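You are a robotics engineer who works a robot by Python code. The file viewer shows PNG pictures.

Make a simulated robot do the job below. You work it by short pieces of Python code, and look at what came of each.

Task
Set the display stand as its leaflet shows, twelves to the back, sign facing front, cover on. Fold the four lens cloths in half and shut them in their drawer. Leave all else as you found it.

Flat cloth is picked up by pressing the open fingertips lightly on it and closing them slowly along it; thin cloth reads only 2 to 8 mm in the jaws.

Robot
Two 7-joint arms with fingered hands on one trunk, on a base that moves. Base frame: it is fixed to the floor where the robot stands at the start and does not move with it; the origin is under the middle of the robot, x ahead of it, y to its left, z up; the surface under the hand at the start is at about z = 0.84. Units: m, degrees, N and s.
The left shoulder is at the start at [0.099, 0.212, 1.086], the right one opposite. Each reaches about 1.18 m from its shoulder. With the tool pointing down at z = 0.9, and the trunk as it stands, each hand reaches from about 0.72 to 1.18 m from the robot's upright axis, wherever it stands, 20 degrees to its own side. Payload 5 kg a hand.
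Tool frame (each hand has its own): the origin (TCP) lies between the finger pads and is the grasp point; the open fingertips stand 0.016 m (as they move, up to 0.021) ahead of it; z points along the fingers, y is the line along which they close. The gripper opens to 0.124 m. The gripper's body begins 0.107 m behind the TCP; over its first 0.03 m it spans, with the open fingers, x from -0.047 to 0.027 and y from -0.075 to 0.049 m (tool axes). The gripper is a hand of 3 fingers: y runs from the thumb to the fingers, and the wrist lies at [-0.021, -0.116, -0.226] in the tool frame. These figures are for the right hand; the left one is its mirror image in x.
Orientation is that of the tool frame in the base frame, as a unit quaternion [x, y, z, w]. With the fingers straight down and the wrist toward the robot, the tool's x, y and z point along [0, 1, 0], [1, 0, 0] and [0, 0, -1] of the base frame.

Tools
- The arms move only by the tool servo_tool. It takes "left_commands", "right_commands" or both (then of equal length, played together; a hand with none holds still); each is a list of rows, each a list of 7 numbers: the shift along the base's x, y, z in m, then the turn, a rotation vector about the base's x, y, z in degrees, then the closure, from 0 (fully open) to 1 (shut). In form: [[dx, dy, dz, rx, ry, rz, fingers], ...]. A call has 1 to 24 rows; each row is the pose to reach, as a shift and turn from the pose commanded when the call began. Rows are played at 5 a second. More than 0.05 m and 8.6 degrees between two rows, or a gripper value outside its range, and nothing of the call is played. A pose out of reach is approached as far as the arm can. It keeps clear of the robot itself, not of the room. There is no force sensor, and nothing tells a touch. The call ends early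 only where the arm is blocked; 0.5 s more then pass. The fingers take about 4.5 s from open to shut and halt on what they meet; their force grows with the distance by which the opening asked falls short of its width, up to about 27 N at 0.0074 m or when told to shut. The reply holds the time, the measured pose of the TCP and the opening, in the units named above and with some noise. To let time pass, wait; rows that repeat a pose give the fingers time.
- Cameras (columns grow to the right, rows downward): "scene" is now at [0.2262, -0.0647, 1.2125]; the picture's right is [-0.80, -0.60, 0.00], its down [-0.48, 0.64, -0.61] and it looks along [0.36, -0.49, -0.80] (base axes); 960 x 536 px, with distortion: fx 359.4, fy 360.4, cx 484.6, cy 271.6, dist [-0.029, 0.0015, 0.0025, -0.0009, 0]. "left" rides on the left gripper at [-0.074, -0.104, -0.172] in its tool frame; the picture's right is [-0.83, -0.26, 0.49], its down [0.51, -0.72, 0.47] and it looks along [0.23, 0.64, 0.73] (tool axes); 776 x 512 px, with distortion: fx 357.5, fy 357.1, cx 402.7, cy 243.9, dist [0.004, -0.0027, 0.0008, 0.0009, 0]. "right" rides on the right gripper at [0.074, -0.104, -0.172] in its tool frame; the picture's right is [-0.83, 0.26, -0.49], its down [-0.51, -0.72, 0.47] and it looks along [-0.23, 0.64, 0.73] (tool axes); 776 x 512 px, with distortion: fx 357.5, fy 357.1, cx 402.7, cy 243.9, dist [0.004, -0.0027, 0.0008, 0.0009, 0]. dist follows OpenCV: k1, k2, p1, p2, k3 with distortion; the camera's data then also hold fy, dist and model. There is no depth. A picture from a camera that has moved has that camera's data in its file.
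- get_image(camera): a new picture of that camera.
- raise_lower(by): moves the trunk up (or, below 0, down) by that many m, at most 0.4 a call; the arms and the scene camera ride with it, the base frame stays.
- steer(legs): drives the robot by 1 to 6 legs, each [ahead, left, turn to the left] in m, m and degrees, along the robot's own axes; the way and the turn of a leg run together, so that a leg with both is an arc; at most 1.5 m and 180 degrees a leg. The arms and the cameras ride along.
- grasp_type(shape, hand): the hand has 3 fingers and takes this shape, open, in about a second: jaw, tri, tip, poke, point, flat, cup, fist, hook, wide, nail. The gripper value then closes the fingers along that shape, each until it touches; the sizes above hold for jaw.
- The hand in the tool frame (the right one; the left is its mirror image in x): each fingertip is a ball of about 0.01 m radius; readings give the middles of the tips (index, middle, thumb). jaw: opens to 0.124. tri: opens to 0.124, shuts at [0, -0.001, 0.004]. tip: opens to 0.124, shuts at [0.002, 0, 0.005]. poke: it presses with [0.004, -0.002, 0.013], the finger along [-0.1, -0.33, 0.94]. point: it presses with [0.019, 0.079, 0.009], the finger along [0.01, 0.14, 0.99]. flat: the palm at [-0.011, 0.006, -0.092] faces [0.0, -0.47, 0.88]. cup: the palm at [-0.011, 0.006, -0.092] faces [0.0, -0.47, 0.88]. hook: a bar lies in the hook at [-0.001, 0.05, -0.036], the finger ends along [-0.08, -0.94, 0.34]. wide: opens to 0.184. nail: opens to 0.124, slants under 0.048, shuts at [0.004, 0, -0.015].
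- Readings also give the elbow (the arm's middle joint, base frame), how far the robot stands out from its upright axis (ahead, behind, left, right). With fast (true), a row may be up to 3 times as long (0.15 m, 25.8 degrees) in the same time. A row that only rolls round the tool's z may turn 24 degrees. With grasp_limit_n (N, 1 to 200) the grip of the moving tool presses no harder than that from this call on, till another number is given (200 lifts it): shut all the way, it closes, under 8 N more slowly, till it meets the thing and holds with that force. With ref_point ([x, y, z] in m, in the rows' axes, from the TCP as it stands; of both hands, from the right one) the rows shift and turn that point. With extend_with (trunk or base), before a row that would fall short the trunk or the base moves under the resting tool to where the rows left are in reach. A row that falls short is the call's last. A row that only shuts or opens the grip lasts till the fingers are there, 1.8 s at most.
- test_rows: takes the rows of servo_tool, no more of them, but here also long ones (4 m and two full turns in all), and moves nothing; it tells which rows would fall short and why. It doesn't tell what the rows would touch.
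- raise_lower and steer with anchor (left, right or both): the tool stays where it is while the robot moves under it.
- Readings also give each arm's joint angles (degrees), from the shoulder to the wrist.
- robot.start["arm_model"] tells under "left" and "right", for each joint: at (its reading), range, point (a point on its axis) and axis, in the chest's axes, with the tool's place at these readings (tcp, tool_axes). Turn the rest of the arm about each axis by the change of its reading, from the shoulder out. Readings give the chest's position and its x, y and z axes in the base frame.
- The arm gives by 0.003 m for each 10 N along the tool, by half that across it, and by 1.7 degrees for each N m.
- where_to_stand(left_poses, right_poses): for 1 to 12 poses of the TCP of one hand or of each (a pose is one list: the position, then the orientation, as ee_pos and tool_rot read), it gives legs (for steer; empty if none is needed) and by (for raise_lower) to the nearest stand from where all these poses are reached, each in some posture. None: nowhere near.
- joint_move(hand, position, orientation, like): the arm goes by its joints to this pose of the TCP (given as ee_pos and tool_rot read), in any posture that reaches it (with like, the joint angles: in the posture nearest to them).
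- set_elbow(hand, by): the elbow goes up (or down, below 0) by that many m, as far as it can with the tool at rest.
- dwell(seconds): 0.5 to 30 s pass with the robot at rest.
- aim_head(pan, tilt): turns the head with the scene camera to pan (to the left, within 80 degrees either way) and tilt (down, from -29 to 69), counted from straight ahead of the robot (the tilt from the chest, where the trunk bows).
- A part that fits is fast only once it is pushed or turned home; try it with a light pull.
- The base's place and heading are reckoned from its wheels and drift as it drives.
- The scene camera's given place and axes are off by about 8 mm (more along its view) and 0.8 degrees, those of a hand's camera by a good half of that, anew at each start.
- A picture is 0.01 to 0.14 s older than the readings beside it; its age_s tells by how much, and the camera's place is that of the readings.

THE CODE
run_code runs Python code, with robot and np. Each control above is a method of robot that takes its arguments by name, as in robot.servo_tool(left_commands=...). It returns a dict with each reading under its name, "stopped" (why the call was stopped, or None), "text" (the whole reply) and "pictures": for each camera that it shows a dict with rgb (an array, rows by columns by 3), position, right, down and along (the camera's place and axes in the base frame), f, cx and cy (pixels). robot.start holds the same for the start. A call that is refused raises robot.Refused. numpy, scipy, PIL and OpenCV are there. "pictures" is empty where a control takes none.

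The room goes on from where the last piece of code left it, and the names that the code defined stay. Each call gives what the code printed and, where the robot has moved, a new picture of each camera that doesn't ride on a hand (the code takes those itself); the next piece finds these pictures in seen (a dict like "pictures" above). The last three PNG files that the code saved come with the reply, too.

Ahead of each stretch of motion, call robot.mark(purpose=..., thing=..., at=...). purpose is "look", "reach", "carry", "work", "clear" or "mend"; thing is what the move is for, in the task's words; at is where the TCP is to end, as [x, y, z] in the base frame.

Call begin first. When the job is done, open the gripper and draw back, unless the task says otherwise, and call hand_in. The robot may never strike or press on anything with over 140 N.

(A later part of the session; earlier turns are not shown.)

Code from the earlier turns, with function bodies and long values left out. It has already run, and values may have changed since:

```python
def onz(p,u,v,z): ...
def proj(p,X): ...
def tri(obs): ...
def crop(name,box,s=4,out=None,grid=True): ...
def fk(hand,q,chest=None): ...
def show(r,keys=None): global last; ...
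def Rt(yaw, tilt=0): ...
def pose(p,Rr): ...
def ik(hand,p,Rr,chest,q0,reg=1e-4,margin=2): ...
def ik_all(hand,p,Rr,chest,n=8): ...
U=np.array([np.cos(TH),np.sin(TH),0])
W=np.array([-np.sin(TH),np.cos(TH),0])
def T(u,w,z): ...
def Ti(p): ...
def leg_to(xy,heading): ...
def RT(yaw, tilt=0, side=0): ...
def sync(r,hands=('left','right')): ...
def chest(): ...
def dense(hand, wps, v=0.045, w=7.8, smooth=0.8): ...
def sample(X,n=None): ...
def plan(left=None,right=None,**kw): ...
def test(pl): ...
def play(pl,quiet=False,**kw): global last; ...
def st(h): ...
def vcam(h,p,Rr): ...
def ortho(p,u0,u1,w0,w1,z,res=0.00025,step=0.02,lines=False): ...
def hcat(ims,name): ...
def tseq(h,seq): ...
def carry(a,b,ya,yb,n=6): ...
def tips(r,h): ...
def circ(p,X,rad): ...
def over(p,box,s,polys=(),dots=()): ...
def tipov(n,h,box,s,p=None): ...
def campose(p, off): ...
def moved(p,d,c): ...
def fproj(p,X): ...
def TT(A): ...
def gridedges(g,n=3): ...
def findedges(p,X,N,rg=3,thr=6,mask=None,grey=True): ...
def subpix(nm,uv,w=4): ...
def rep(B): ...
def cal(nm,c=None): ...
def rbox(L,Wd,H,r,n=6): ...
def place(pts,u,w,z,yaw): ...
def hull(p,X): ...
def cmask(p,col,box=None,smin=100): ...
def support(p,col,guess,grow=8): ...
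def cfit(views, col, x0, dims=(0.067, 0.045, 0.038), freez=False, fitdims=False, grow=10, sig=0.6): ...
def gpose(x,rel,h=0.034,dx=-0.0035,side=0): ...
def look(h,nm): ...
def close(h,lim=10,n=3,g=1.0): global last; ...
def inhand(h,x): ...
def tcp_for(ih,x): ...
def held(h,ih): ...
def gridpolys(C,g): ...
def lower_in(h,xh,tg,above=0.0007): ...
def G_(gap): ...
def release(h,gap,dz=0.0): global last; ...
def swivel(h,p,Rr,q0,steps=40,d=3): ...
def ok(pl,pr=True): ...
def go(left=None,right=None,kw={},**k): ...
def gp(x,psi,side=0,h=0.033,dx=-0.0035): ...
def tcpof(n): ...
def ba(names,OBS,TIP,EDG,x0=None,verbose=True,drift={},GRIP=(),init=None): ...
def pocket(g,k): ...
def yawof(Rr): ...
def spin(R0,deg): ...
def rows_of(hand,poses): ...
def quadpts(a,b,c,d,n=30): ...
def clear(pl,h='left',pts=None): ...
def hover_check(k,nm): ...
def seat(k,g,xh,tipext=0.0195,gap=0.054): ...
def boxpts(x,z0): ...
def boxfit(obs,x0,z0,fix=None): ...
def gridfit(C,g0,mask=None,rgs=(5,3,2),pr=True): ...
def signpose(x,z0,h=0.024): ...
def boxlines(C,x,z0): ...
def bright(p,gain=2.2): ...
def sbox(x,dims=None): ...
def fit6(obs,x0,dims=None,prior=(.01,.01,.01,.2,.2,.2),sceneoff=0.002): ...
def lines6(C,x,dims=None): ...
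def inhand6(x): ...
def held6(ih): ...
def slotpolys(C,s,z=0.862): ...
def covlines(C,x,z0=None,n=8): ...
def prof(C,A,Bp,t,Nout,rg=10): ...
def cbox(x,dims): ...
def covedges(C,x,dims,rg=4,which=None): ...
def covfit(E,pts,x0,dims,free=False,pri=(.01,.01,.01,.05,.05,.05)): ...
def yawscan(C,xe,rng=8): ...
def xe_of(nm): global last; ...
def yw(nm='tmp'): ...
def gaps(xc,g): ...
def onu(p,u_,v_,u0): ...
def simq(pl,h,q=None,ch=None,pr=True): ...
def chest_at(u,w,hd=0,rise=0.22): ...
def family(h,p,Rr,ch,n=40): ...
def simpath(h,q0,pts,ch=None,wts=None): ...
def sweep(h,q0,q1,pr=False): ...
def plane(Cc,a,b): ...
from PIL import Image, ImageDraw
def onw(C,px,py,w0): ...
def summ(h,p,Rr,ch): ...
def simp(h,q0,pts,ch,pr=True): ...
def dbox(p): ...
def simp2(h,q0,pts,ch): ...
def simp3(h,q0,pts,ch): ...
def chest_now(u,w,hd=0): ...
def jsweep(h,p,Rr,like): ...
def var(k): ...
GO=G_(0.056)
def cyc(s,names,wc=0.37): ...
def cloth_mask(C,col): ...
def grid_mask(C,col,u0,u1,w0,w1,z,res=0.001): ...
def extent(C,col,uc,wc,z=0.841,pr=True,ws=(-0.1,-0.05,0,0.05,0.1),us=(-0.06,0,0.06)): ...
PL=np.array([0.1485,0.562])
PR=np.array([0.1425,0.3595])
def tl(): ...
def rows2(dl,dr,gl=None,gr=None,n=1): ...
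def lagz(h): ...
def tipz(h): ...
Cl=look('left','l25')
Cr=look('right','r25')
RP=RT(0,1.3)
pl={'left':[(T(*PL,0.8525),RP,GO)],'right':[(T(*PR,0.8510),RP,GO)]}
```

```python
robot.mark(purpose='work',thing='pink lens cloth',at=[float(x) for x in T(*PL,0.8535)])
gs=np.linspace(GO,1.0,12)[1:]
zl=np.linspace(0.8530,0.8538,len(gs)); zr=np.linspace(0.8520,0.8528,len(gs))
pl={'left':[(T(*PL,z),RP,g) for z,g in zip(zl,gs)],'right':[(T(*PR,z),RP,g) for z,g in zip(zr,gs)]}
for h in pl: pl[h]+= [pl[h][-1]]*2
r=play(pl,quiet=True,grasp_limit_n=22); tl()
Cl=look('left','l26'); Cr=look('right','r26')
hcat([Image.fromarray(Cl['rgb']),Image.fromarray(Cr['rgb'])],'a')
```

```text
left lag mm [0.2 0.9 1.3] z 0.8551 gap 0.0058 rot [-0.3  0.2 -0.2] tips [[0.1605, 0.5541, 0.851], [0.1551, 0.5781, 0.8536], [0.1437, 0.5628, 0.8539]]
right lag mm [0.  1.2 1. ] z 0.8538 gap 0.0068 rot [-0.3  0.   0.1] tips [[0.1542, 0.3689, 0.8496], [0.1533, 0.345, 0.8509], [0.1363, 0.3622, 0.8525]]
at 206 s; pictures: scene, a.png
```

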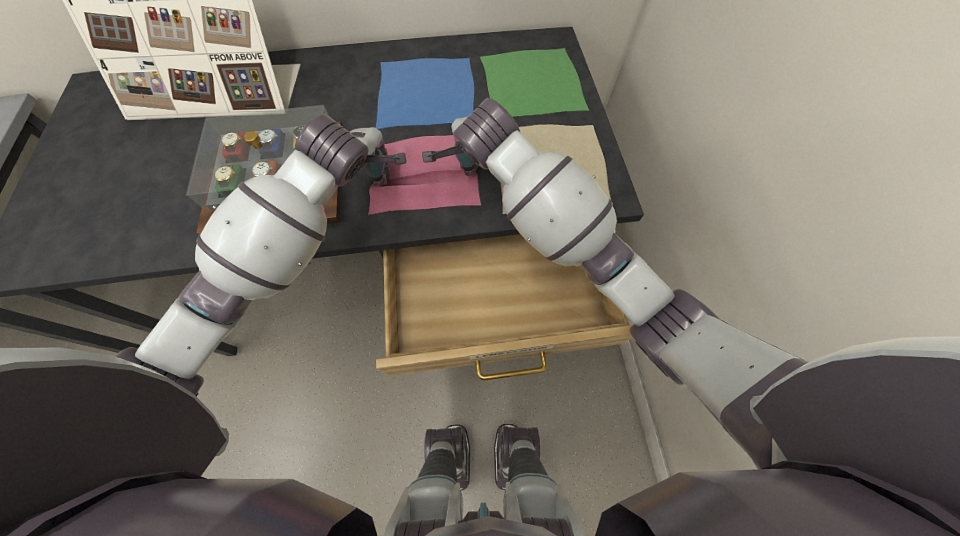

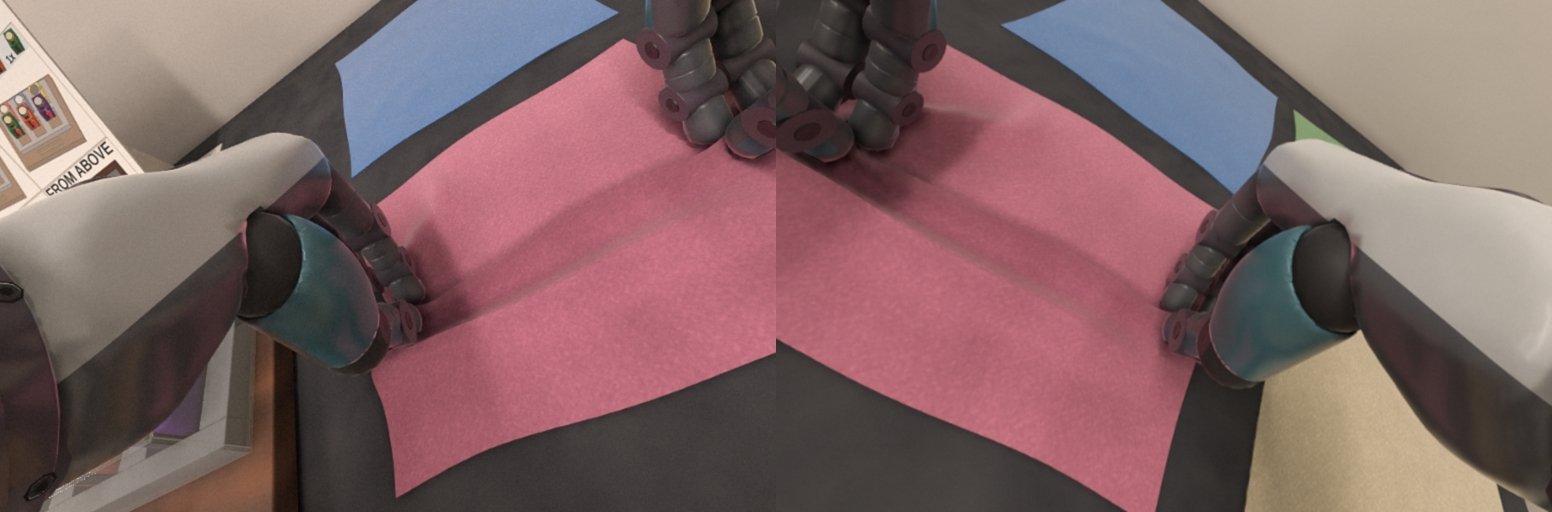

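```python
C=look('scene','s26')
for nm,Cx in (('scene',C),('left',Cl),('right',Cr)):
    print(nm); extent(Cx,'pink',0.139,0.463)
ims=[ortho(Cx,0.02,0.30,0.30,0.62,0.841,res=0.0005,step=0.04,lines=False) for Cx in (C,Cl,Cr)]
hcat(ims,'a')
hcat([over(Cl,(340,230,520,400),5),over(Cl,(600,20,776,230),5)],'b')
hcat([over(Cr,(0,20,200,230),5),over(Cr,(280,230,460,400),5)],'c')
```

```text
scene
  u front/back at w [0.363 0.413 0.463 0.513 0.563] [[0.0545, 0.1245], [0.0595, 0.2685], [0.0615, 0.2755], [0.0635, 0.2695], [0.0685, 0.1345]] 
  w right/left [[0.3515, 0.5955], [0.3755, 0.5115], [0.3895, 0.5085]]
left
  u front/back at w [0.363 0.413 0.463 0.513 0.563] [[0.2055, 0.2665], [nan, 0.2675], [0.0625, 0.2725], [0.0665, 0.2675], [0.0685, 0.1325]] 
  w right/left [[nan, 0.5955], [0.3705, 0.5245], [0.3715, 0.5405]]
right
  u front/back at w [0.363 0.413 0.463 0.513 0.563] [[0.0515, 0.2625], [0.0565, 0.2635], [0.0565, 0.2665], [nan, 0.2605], [nan, 0.2525]] 
  w right/left [[0.3445, nan], [0.3705, 0.5175], [0.3705, 0.5555]]
at 206 s; pictures: a.png, b.png, c.png
```

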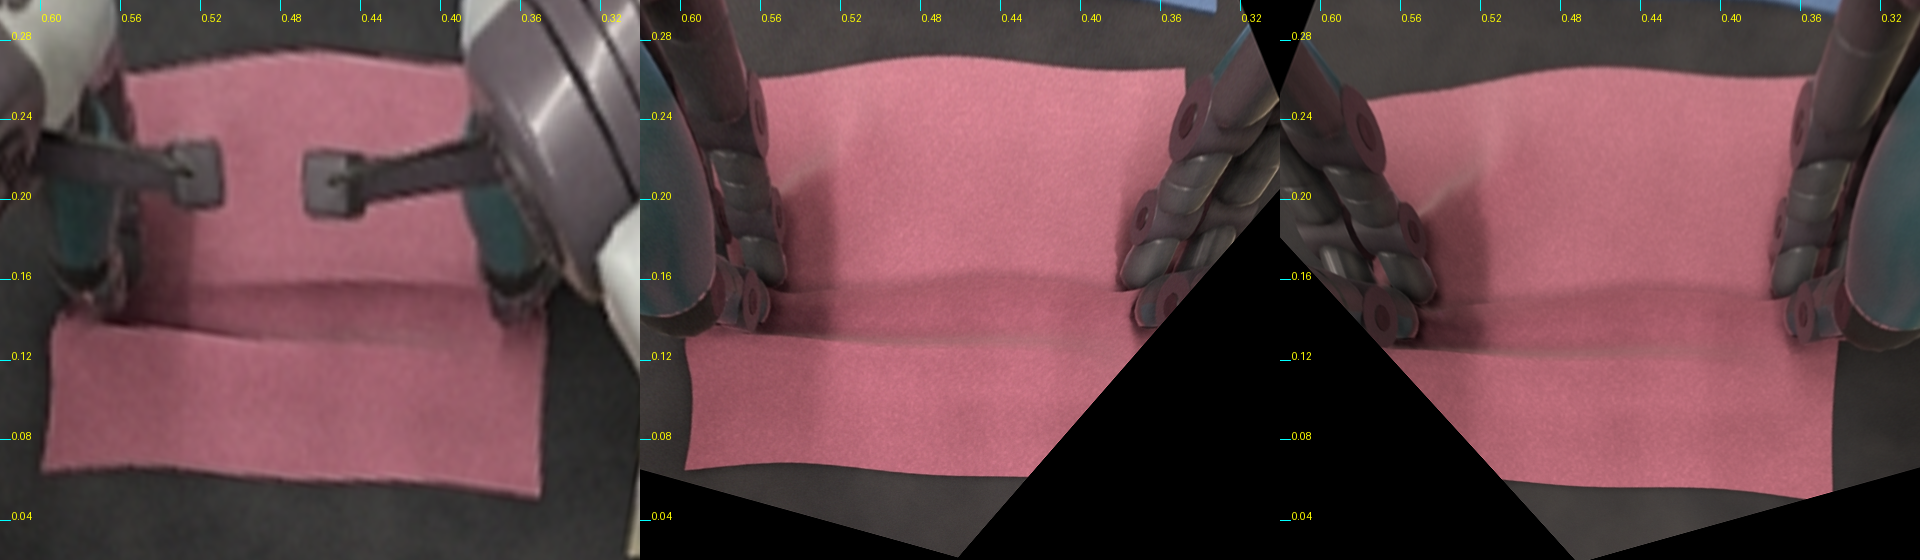

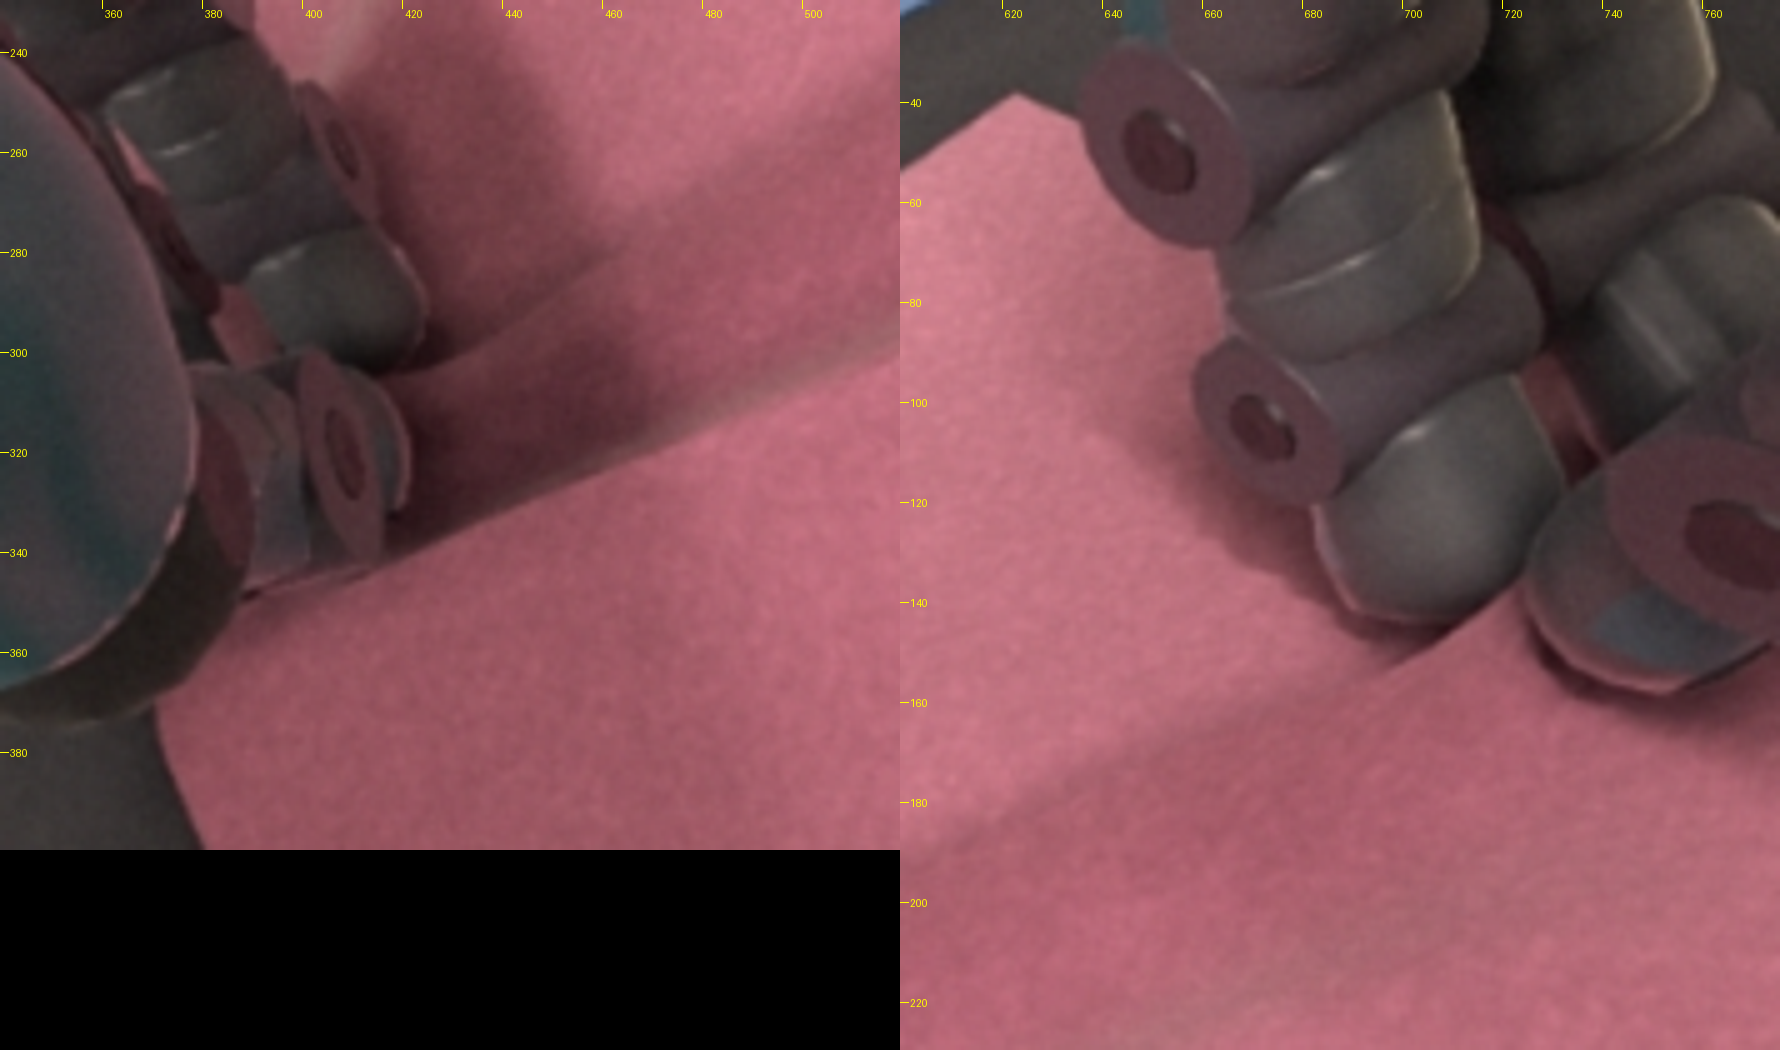

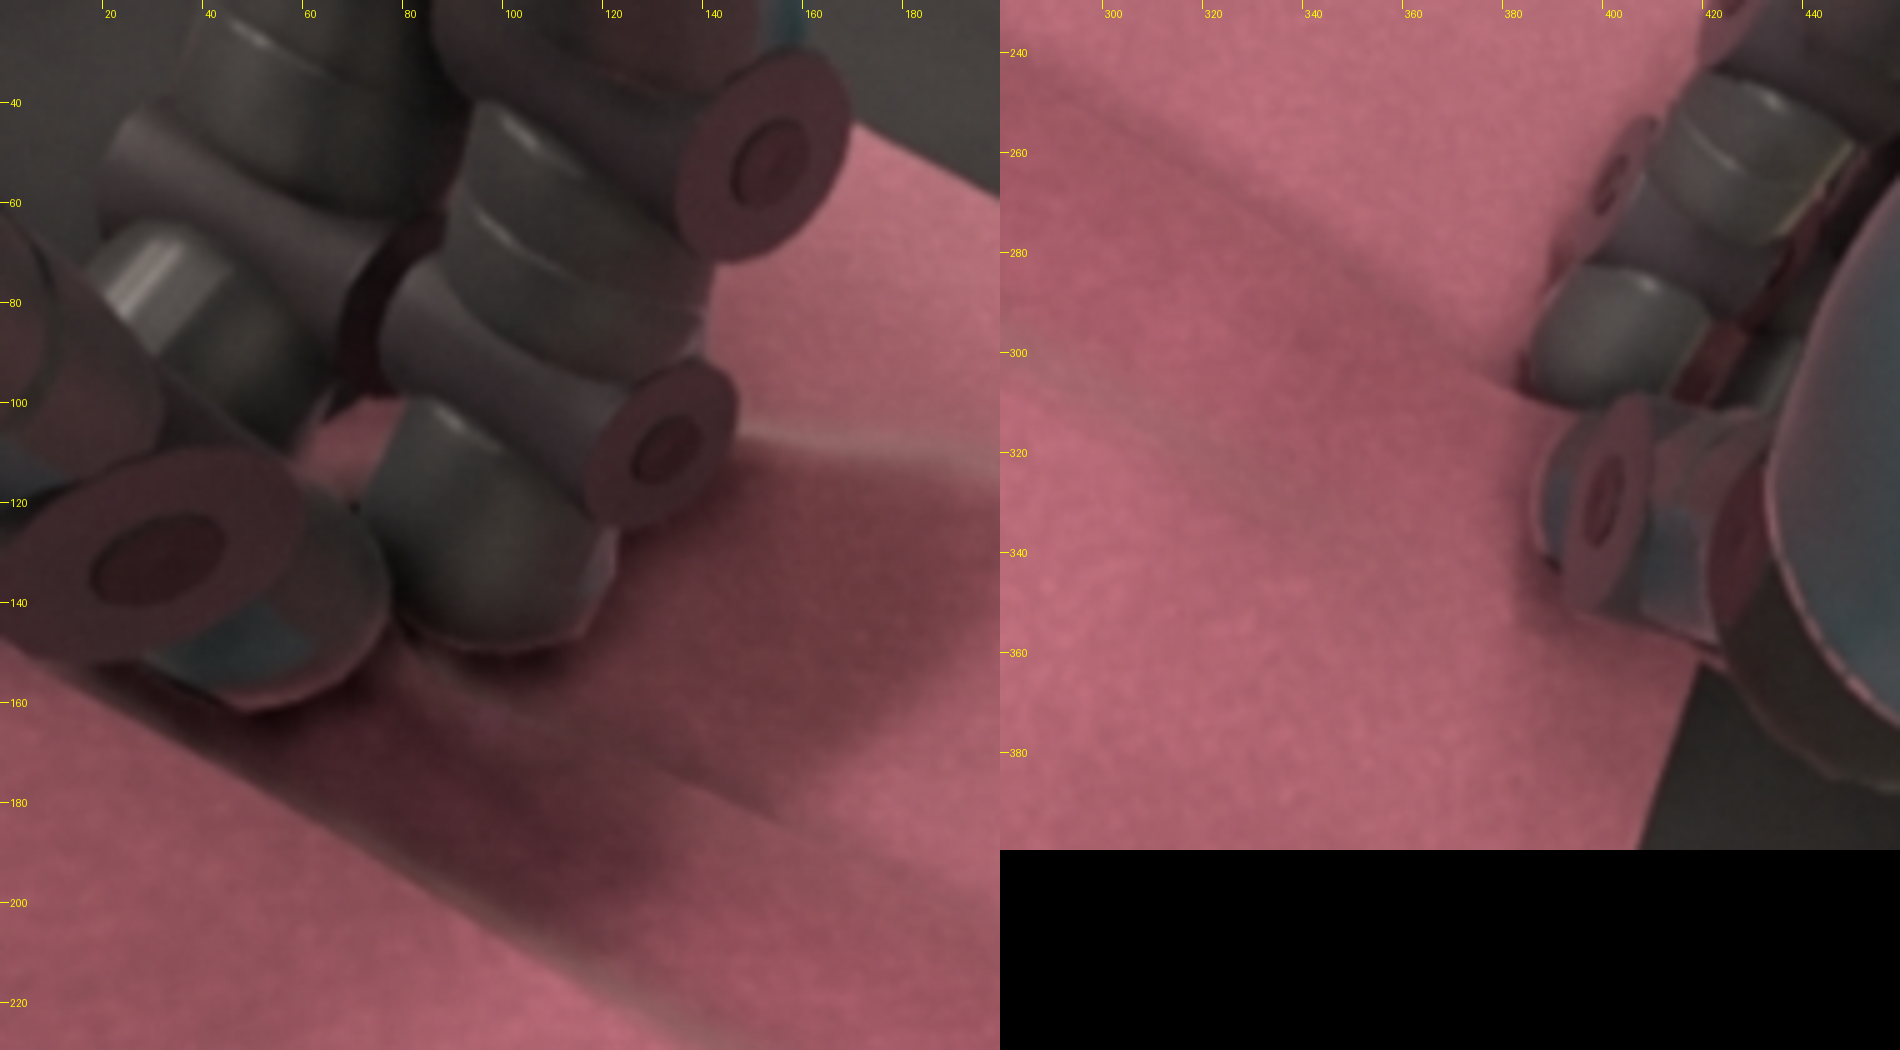

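```python
robot.mark(purpose='work',thing='pink lens cloth',at=[float(x) for x in T(*PL,1.0)])
go(left=[dict(p=T(*PL,0.885),R=RP,g=1.0,v=0.008),dict(p=T(PL[0]-0.01,PL[1],0.995),R=RP,g=1.0,v=0.018)],right=[dict(p=T(*PR,0.884),R=RP,g=1.0,v=0.008),dict(p=T(PR[0]-0.01,PR[1],0.994),R=RP,g=1.0,v=0.018)])
C=look('scene','s27');Cl=look('left','l27'); Cr=look('right','r27')
hcat([Image.fromarray(Cl['rgb']),Image.fromarray(Cr['rgb'])],'a'); over(C,(330,100,530,240),6).save('b.png')
```

```text
left t 209.2 T [0.1387 0.5636 0.9947] cmd [0.1385 0.562  0.995 ] yaw -0.2 rot err 0.4 gap 0.0 q [29.6, 37.8, -25.4, 122.5, 20.9, -92.1, 44.3] elb [-0.2466  0.8867  1.0288]
right t 209.2 T [0.1328 0.3612 0.9947] cmd [0.1325 0.3595 0.994 ] yaw 0.3 rot err 0.5 gap 0.0058 q [39.1, 14.1, -39.8, 112.9, 10.2, -95.4, 36.1] elb [-0.2672  0.0824  0.9899]
at 209 s; pictures: scene, a.png, b.png
```

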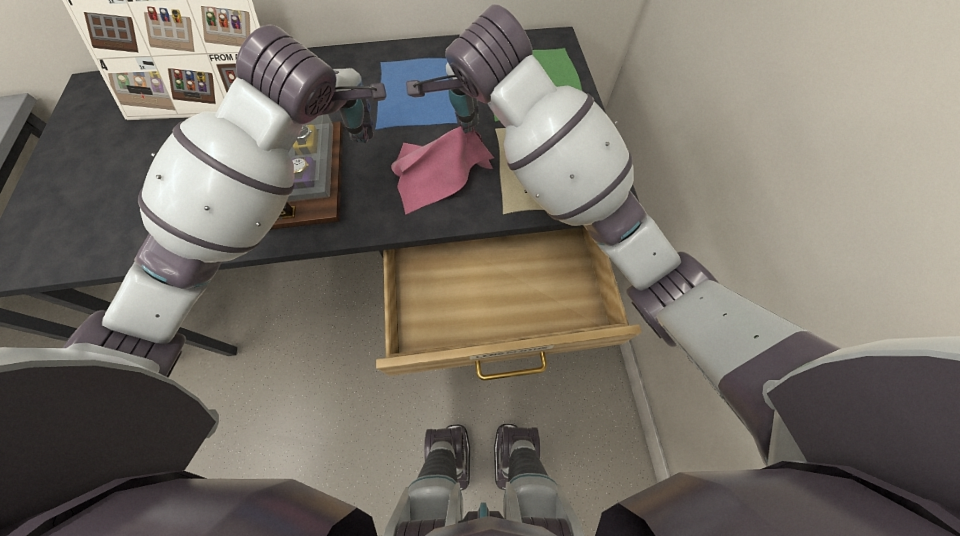

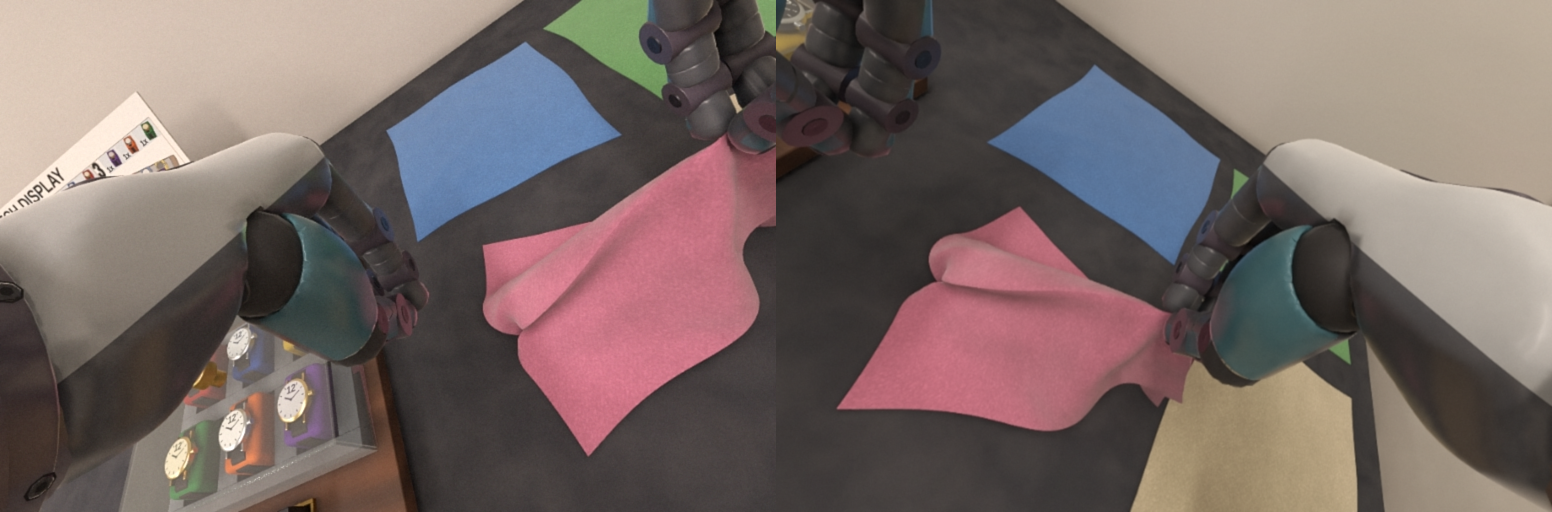

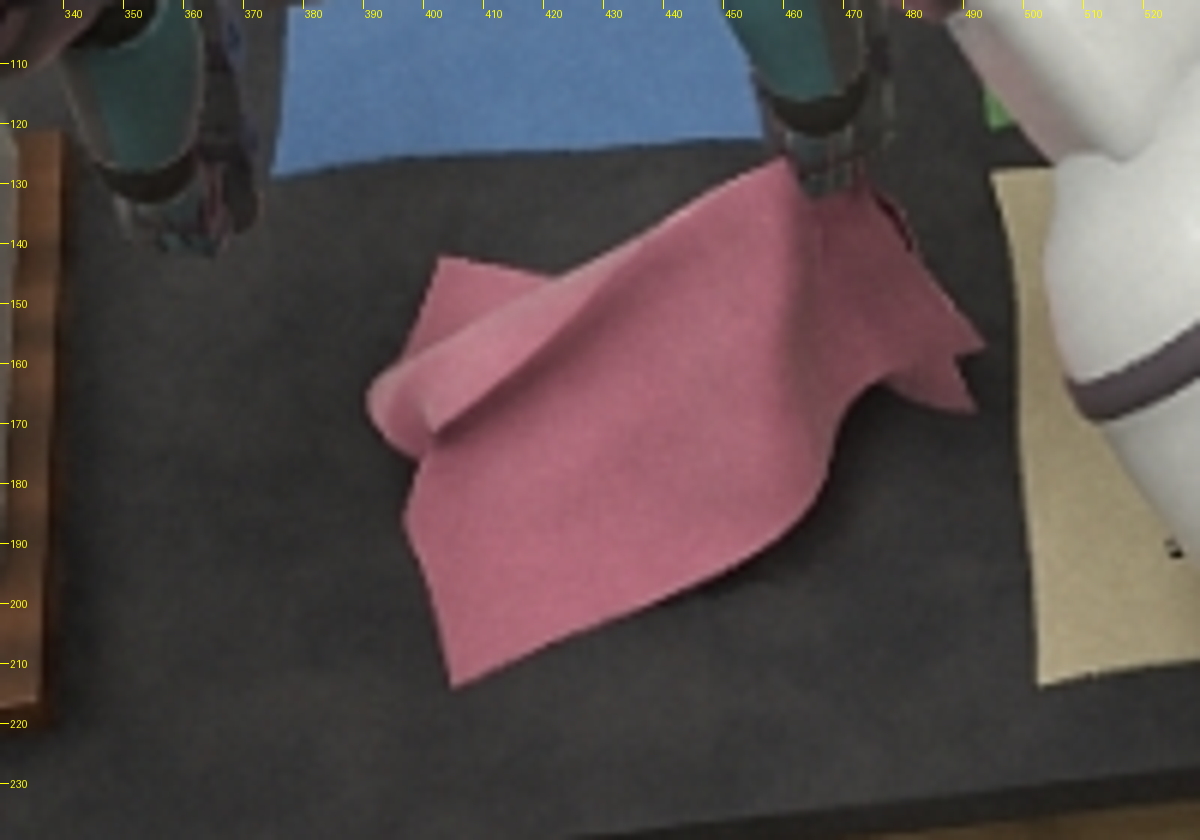

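```python
hcat([over(Cl,(460,200,660,470),4),over(Cr,(40,190,300,430),4)],'a')
def tr(obs):
    X=tri(obs); X=X[0] if isinstance(X,tuple) else X
    return Ti(X)
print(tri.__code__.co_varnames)
print(tri([(C,402.7,142.5),(Cl,483,245)]))
```

```text
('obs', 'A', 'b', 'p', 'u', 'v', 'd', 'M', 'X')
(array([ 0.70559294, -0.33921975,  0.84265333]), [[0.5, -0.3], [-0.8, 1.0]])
at 209 s; pictures: a.png
```

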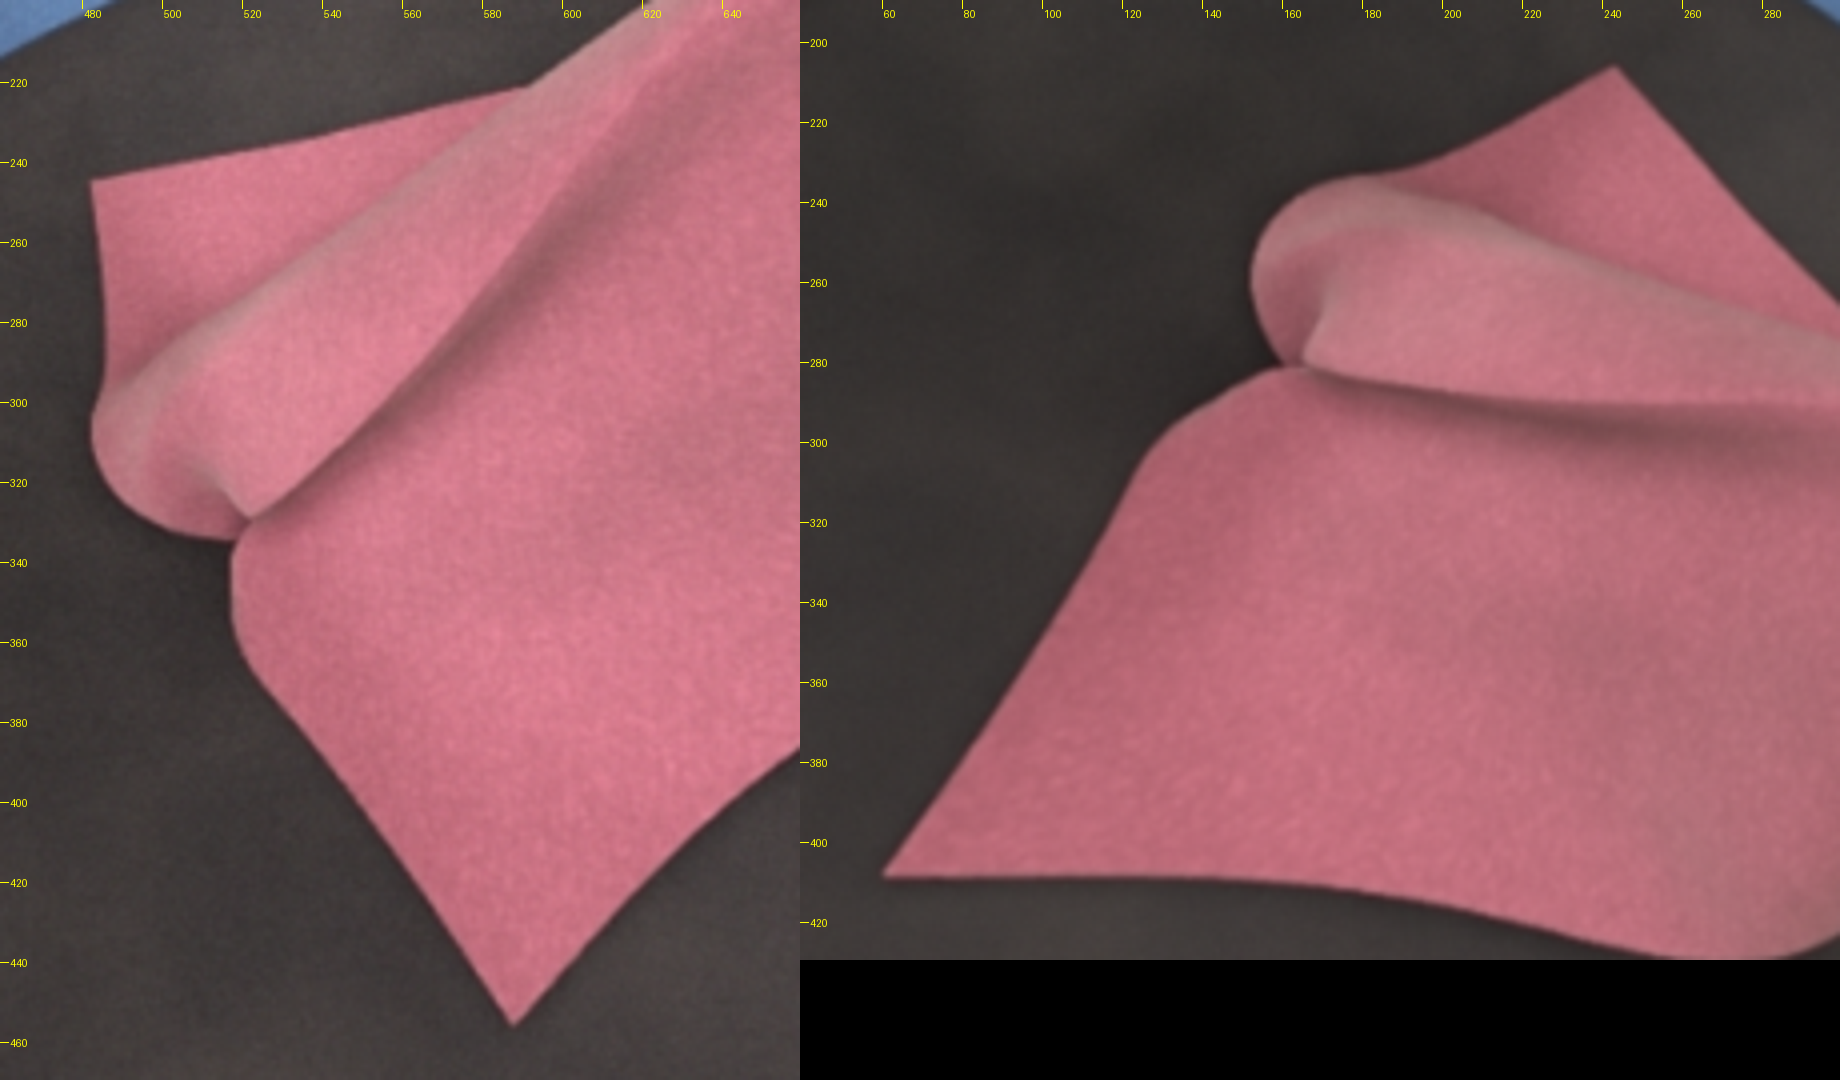

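```python
Crs=dict(Cr); Crs['position']=np.array(Cr['position'])+0.005*U+0.007*W
pts={'BL':((402.7,142.5),(482.3,244.5),(243.5,206)),'FL':((404.7,214),(588,456),(60,408.5)),'kink':((401.3,171.3),(522,329),(165,279)),'loopL':((390.7,166.5),(482.5,307),(152.5,259)),'frontbend':((396.8,186),(520,358),(129,300)),'looptop':((397,159.5),(490,290),(178,233.5))}
for k,(a,b,c) in pts.items():
    X,e=tri([(C,*a),(Cl,*b),(Crs,*c)]); X2,e2=tri([(C,*a),(Cl,*b)])
    print(k,np.round(Ti(X),3),e,np.round(Ti(X2),3))
for k,(a,c) in {'c1':((493.7,157),(1181-776,402)),'c2':((492.3,168),(1159-776,406)),'c1x':((493.7,157),(1159-776,406)),'c2x':((492.3,168),(1181-776,402))}.items():
    X,e=tri([(C,*a),(Crs,*c)]); print(k,np.round(Ti(X),3),e)
hcat([over(Cr,(300,290,460,440),6),over(C,(450,120,510,180),12)],'a')
```

```text
BL [0.26  0.511 0.843] [[0.3, -0.4], [-0.6, 1.5], [0.6, -0.0]] [0.263 0.511 0.839]
FL [0.054 0.518 0.839] [[0.6, -0.0], [-0.1, 1.1], [-0.6, -1.5]] [0.054 0.518 0.839]
kink [0.146 0.514 0.872] [[0.5, -0.1], [-0.6, 1.0], [0.1, -0.7]] [0.146 0.514 0.872]
loopL [0.167 0.535 0.87 ] [[1.5, -1.0], [6.5, 13.2], [5.1, -13.8]] [0.203 0.544 0.826]
frontbend [0.134 0.531 0.839] [[0.7, -0.3], [-0.3, 4.3], [2.8, -2.7]] [0.139 0.532 0.831]
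looptop [0.185 0.525 0.873] [[-0.9, -1.5], [-0.1, 7.1], [7.5, 0.9]] [0.207 0.526 0.844]
c1 [0.131 0.31  0.9  ] [[-0.0, 0.0], [0.0, -0.0]]
c2 [0.134 0.311 0.862] [[0.2, -0.2], [-0.6, 0.1]]
c1x [0.128 0.316 0.896] [[-2.9, 3.0], [11.1, -1.9]]
c2x [0.134 0.305 0.873] [[2.7, -3.8], [-11.3, 4.1]]
at 209 s; pictures: a.png
```

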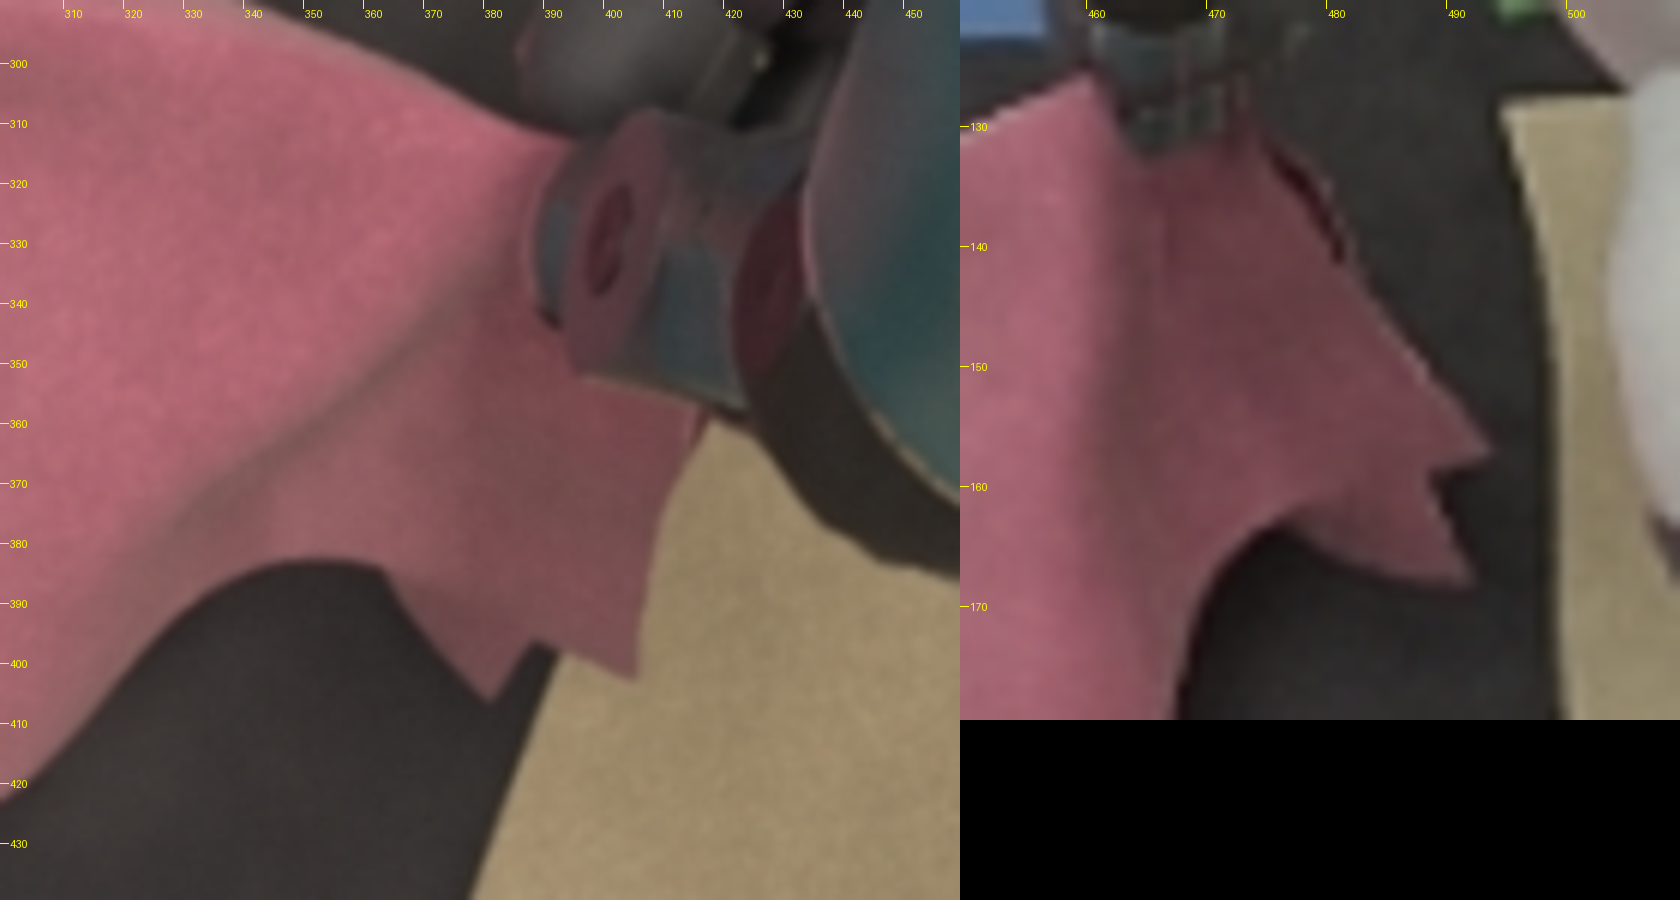

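```python
robot.mark(purpose='mend',thing='pink lens cloth',at=[float(x) for x in T(0.13,0.355,0.86)])
go(right=[dict(p=T(0.138,0.3595,0.972),R=RT(0),g=1.0,v=0.012),dict(p=T(0.10,0.358,0.938),R=RT(0),g=1.0,v=0.012)])
def views(n,box=(350,100,530,240)):
    global C,Cl,Cr
    C=look('scene','s%d'%n);Cl=look('left','l%d'%n); Cr=look('right','r%d'%n)
    hcat([Image.fromarray(Cl['rgb']),Image.fromarray(Cr['rgb'])],'a'); over(C,box,6).save('b.png')
views(28)
```

```text
right t 211.2 T [0.0999 0.3588 0.9375] cmd [0.1   0.358 0.938] yaw -0.2 rot err 0.3 gap 0.0058 q [33.1, 16.1, -41.0, 114.2, 7.7, -92.0, 37.5] elb [-0.3113  0.0733  0.9668]
at 211 s; pictures: scene, a.png, b.png
```

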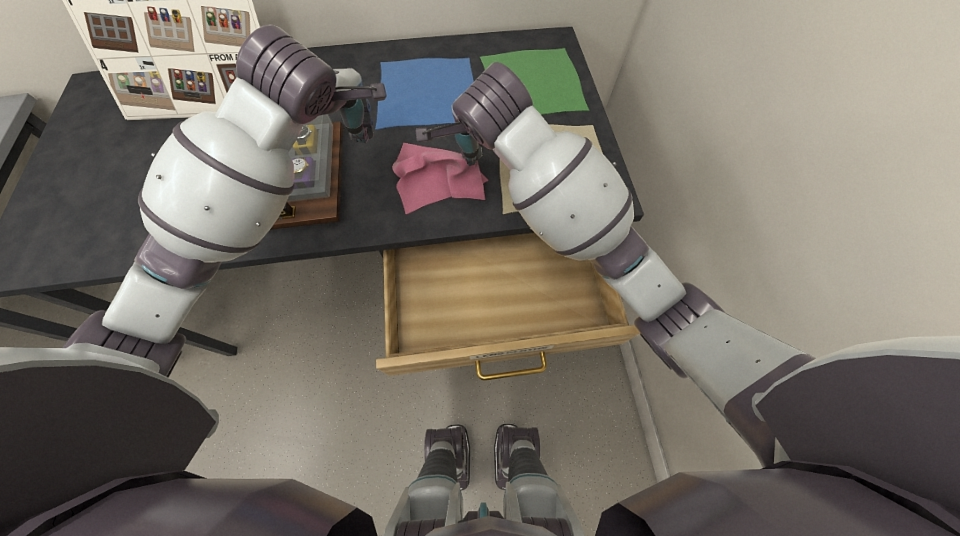

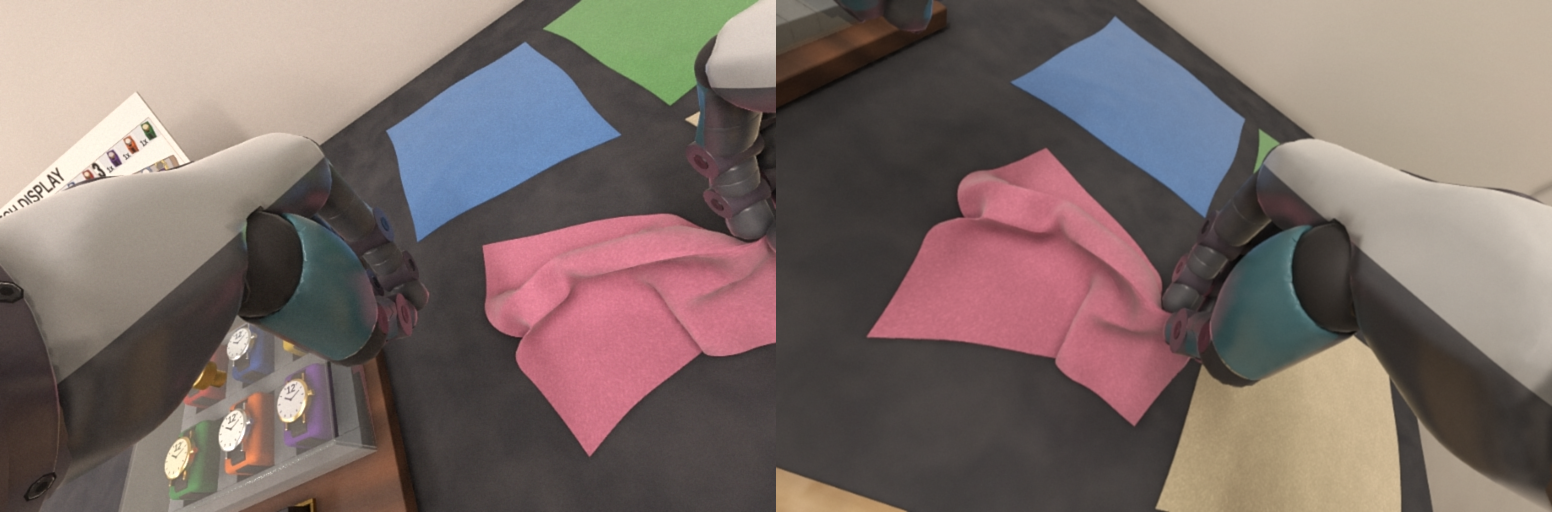

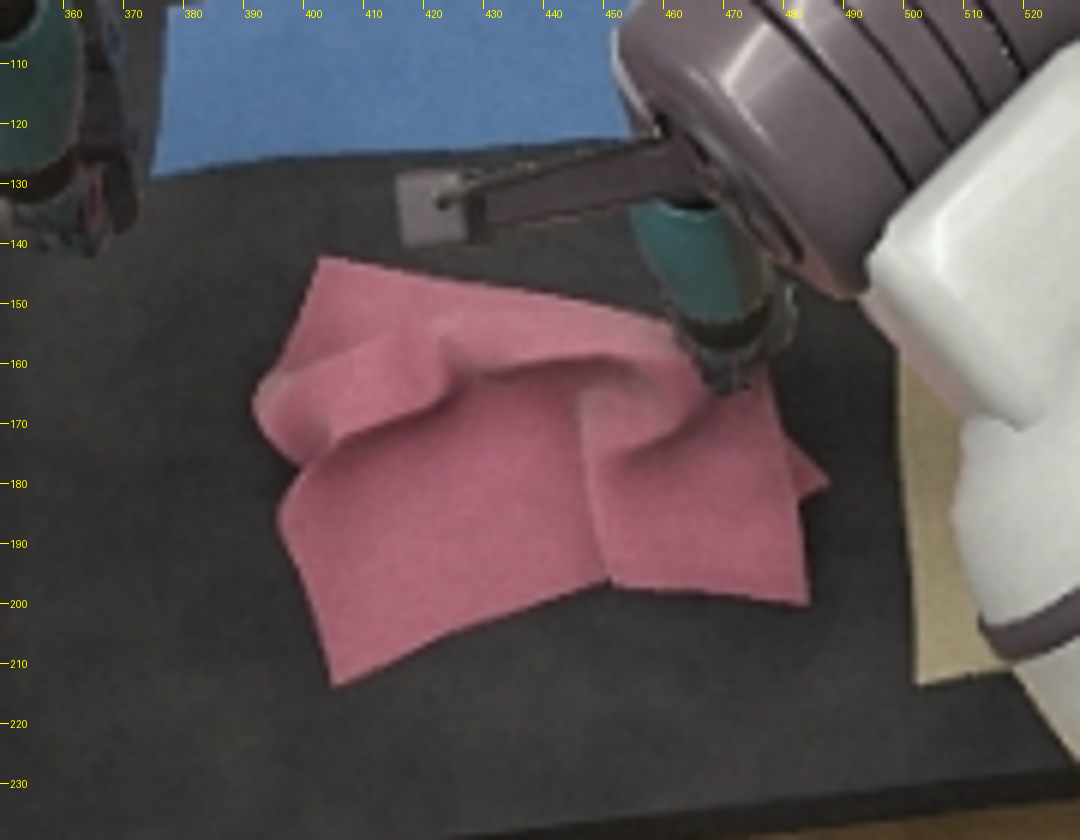

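```python
def rs(Cr):
    d=dict(Cr); d['position']=np.array(Cr['position'])+0.005*U+0.007*W; return d
for k,(a,c) in {'FR':((484.3,200.3),(1134-776,425)),'FL':((404.7,214),(867-776,336)),'wr':((450.5,196.5),(1057-776,360))}.items():
    X,e=tri([(C,*a),(rs(Cr),*c)]); print(k,np.round(Ti(X),3),e)
print('BR',np.round(Ti(onz(C,487.7,180,0.84)),3))
```

```text
FR [0.068 0.338 0.835] [[0.4, -0.4], [-1.6, 0.4]]
FL [0.053 0.518 0.841] [[0.5, 0.1], [-1.6, -1.4]]
wr [0.085 0.412 0.841] [[0.6, -0.3], [-2.3, -0.2]]
BR [0.118 0.324 0.84 ]
at 211 s; pictures: none, as the robot has not moved
```

```python
robot.mark(purpose='mend',thing='pink lens cloth',at=[float(x) for x in T(0.11,0.35,0.866)])
go(right=[dict(p=T(0.088,0.358,0.962),R=RT(0),g=1.0,v=0.015),dict(p=T(0.042,0.354,0.960),R=RT(0),g=1.0,v=0.015),dict(p=T(0.04,0.352,0.938),R=RT(0),g=1.0,v=0.012),dict(p=T(0.08,0.35,0.912),R=RT(0),g=1.0,v=0.015),dict(p=T(0.108,0.35,0.868),R=RT(0),g=1.0,v=0.015)])
views(29)
```

```text
right t 215.0 T [0.1078 0.3511 0.8677] cmd [0.108 0.35  0.868] yaw -0.2 rot err 0.3 gap 0.0058 q [30.2, 17.4, -42.4, 108.5, 6.2, -83.2, 38.2] elb [-0.3364  0.0658  0.9581]
at 215 s; pictures: scene, a.png, b.png
```

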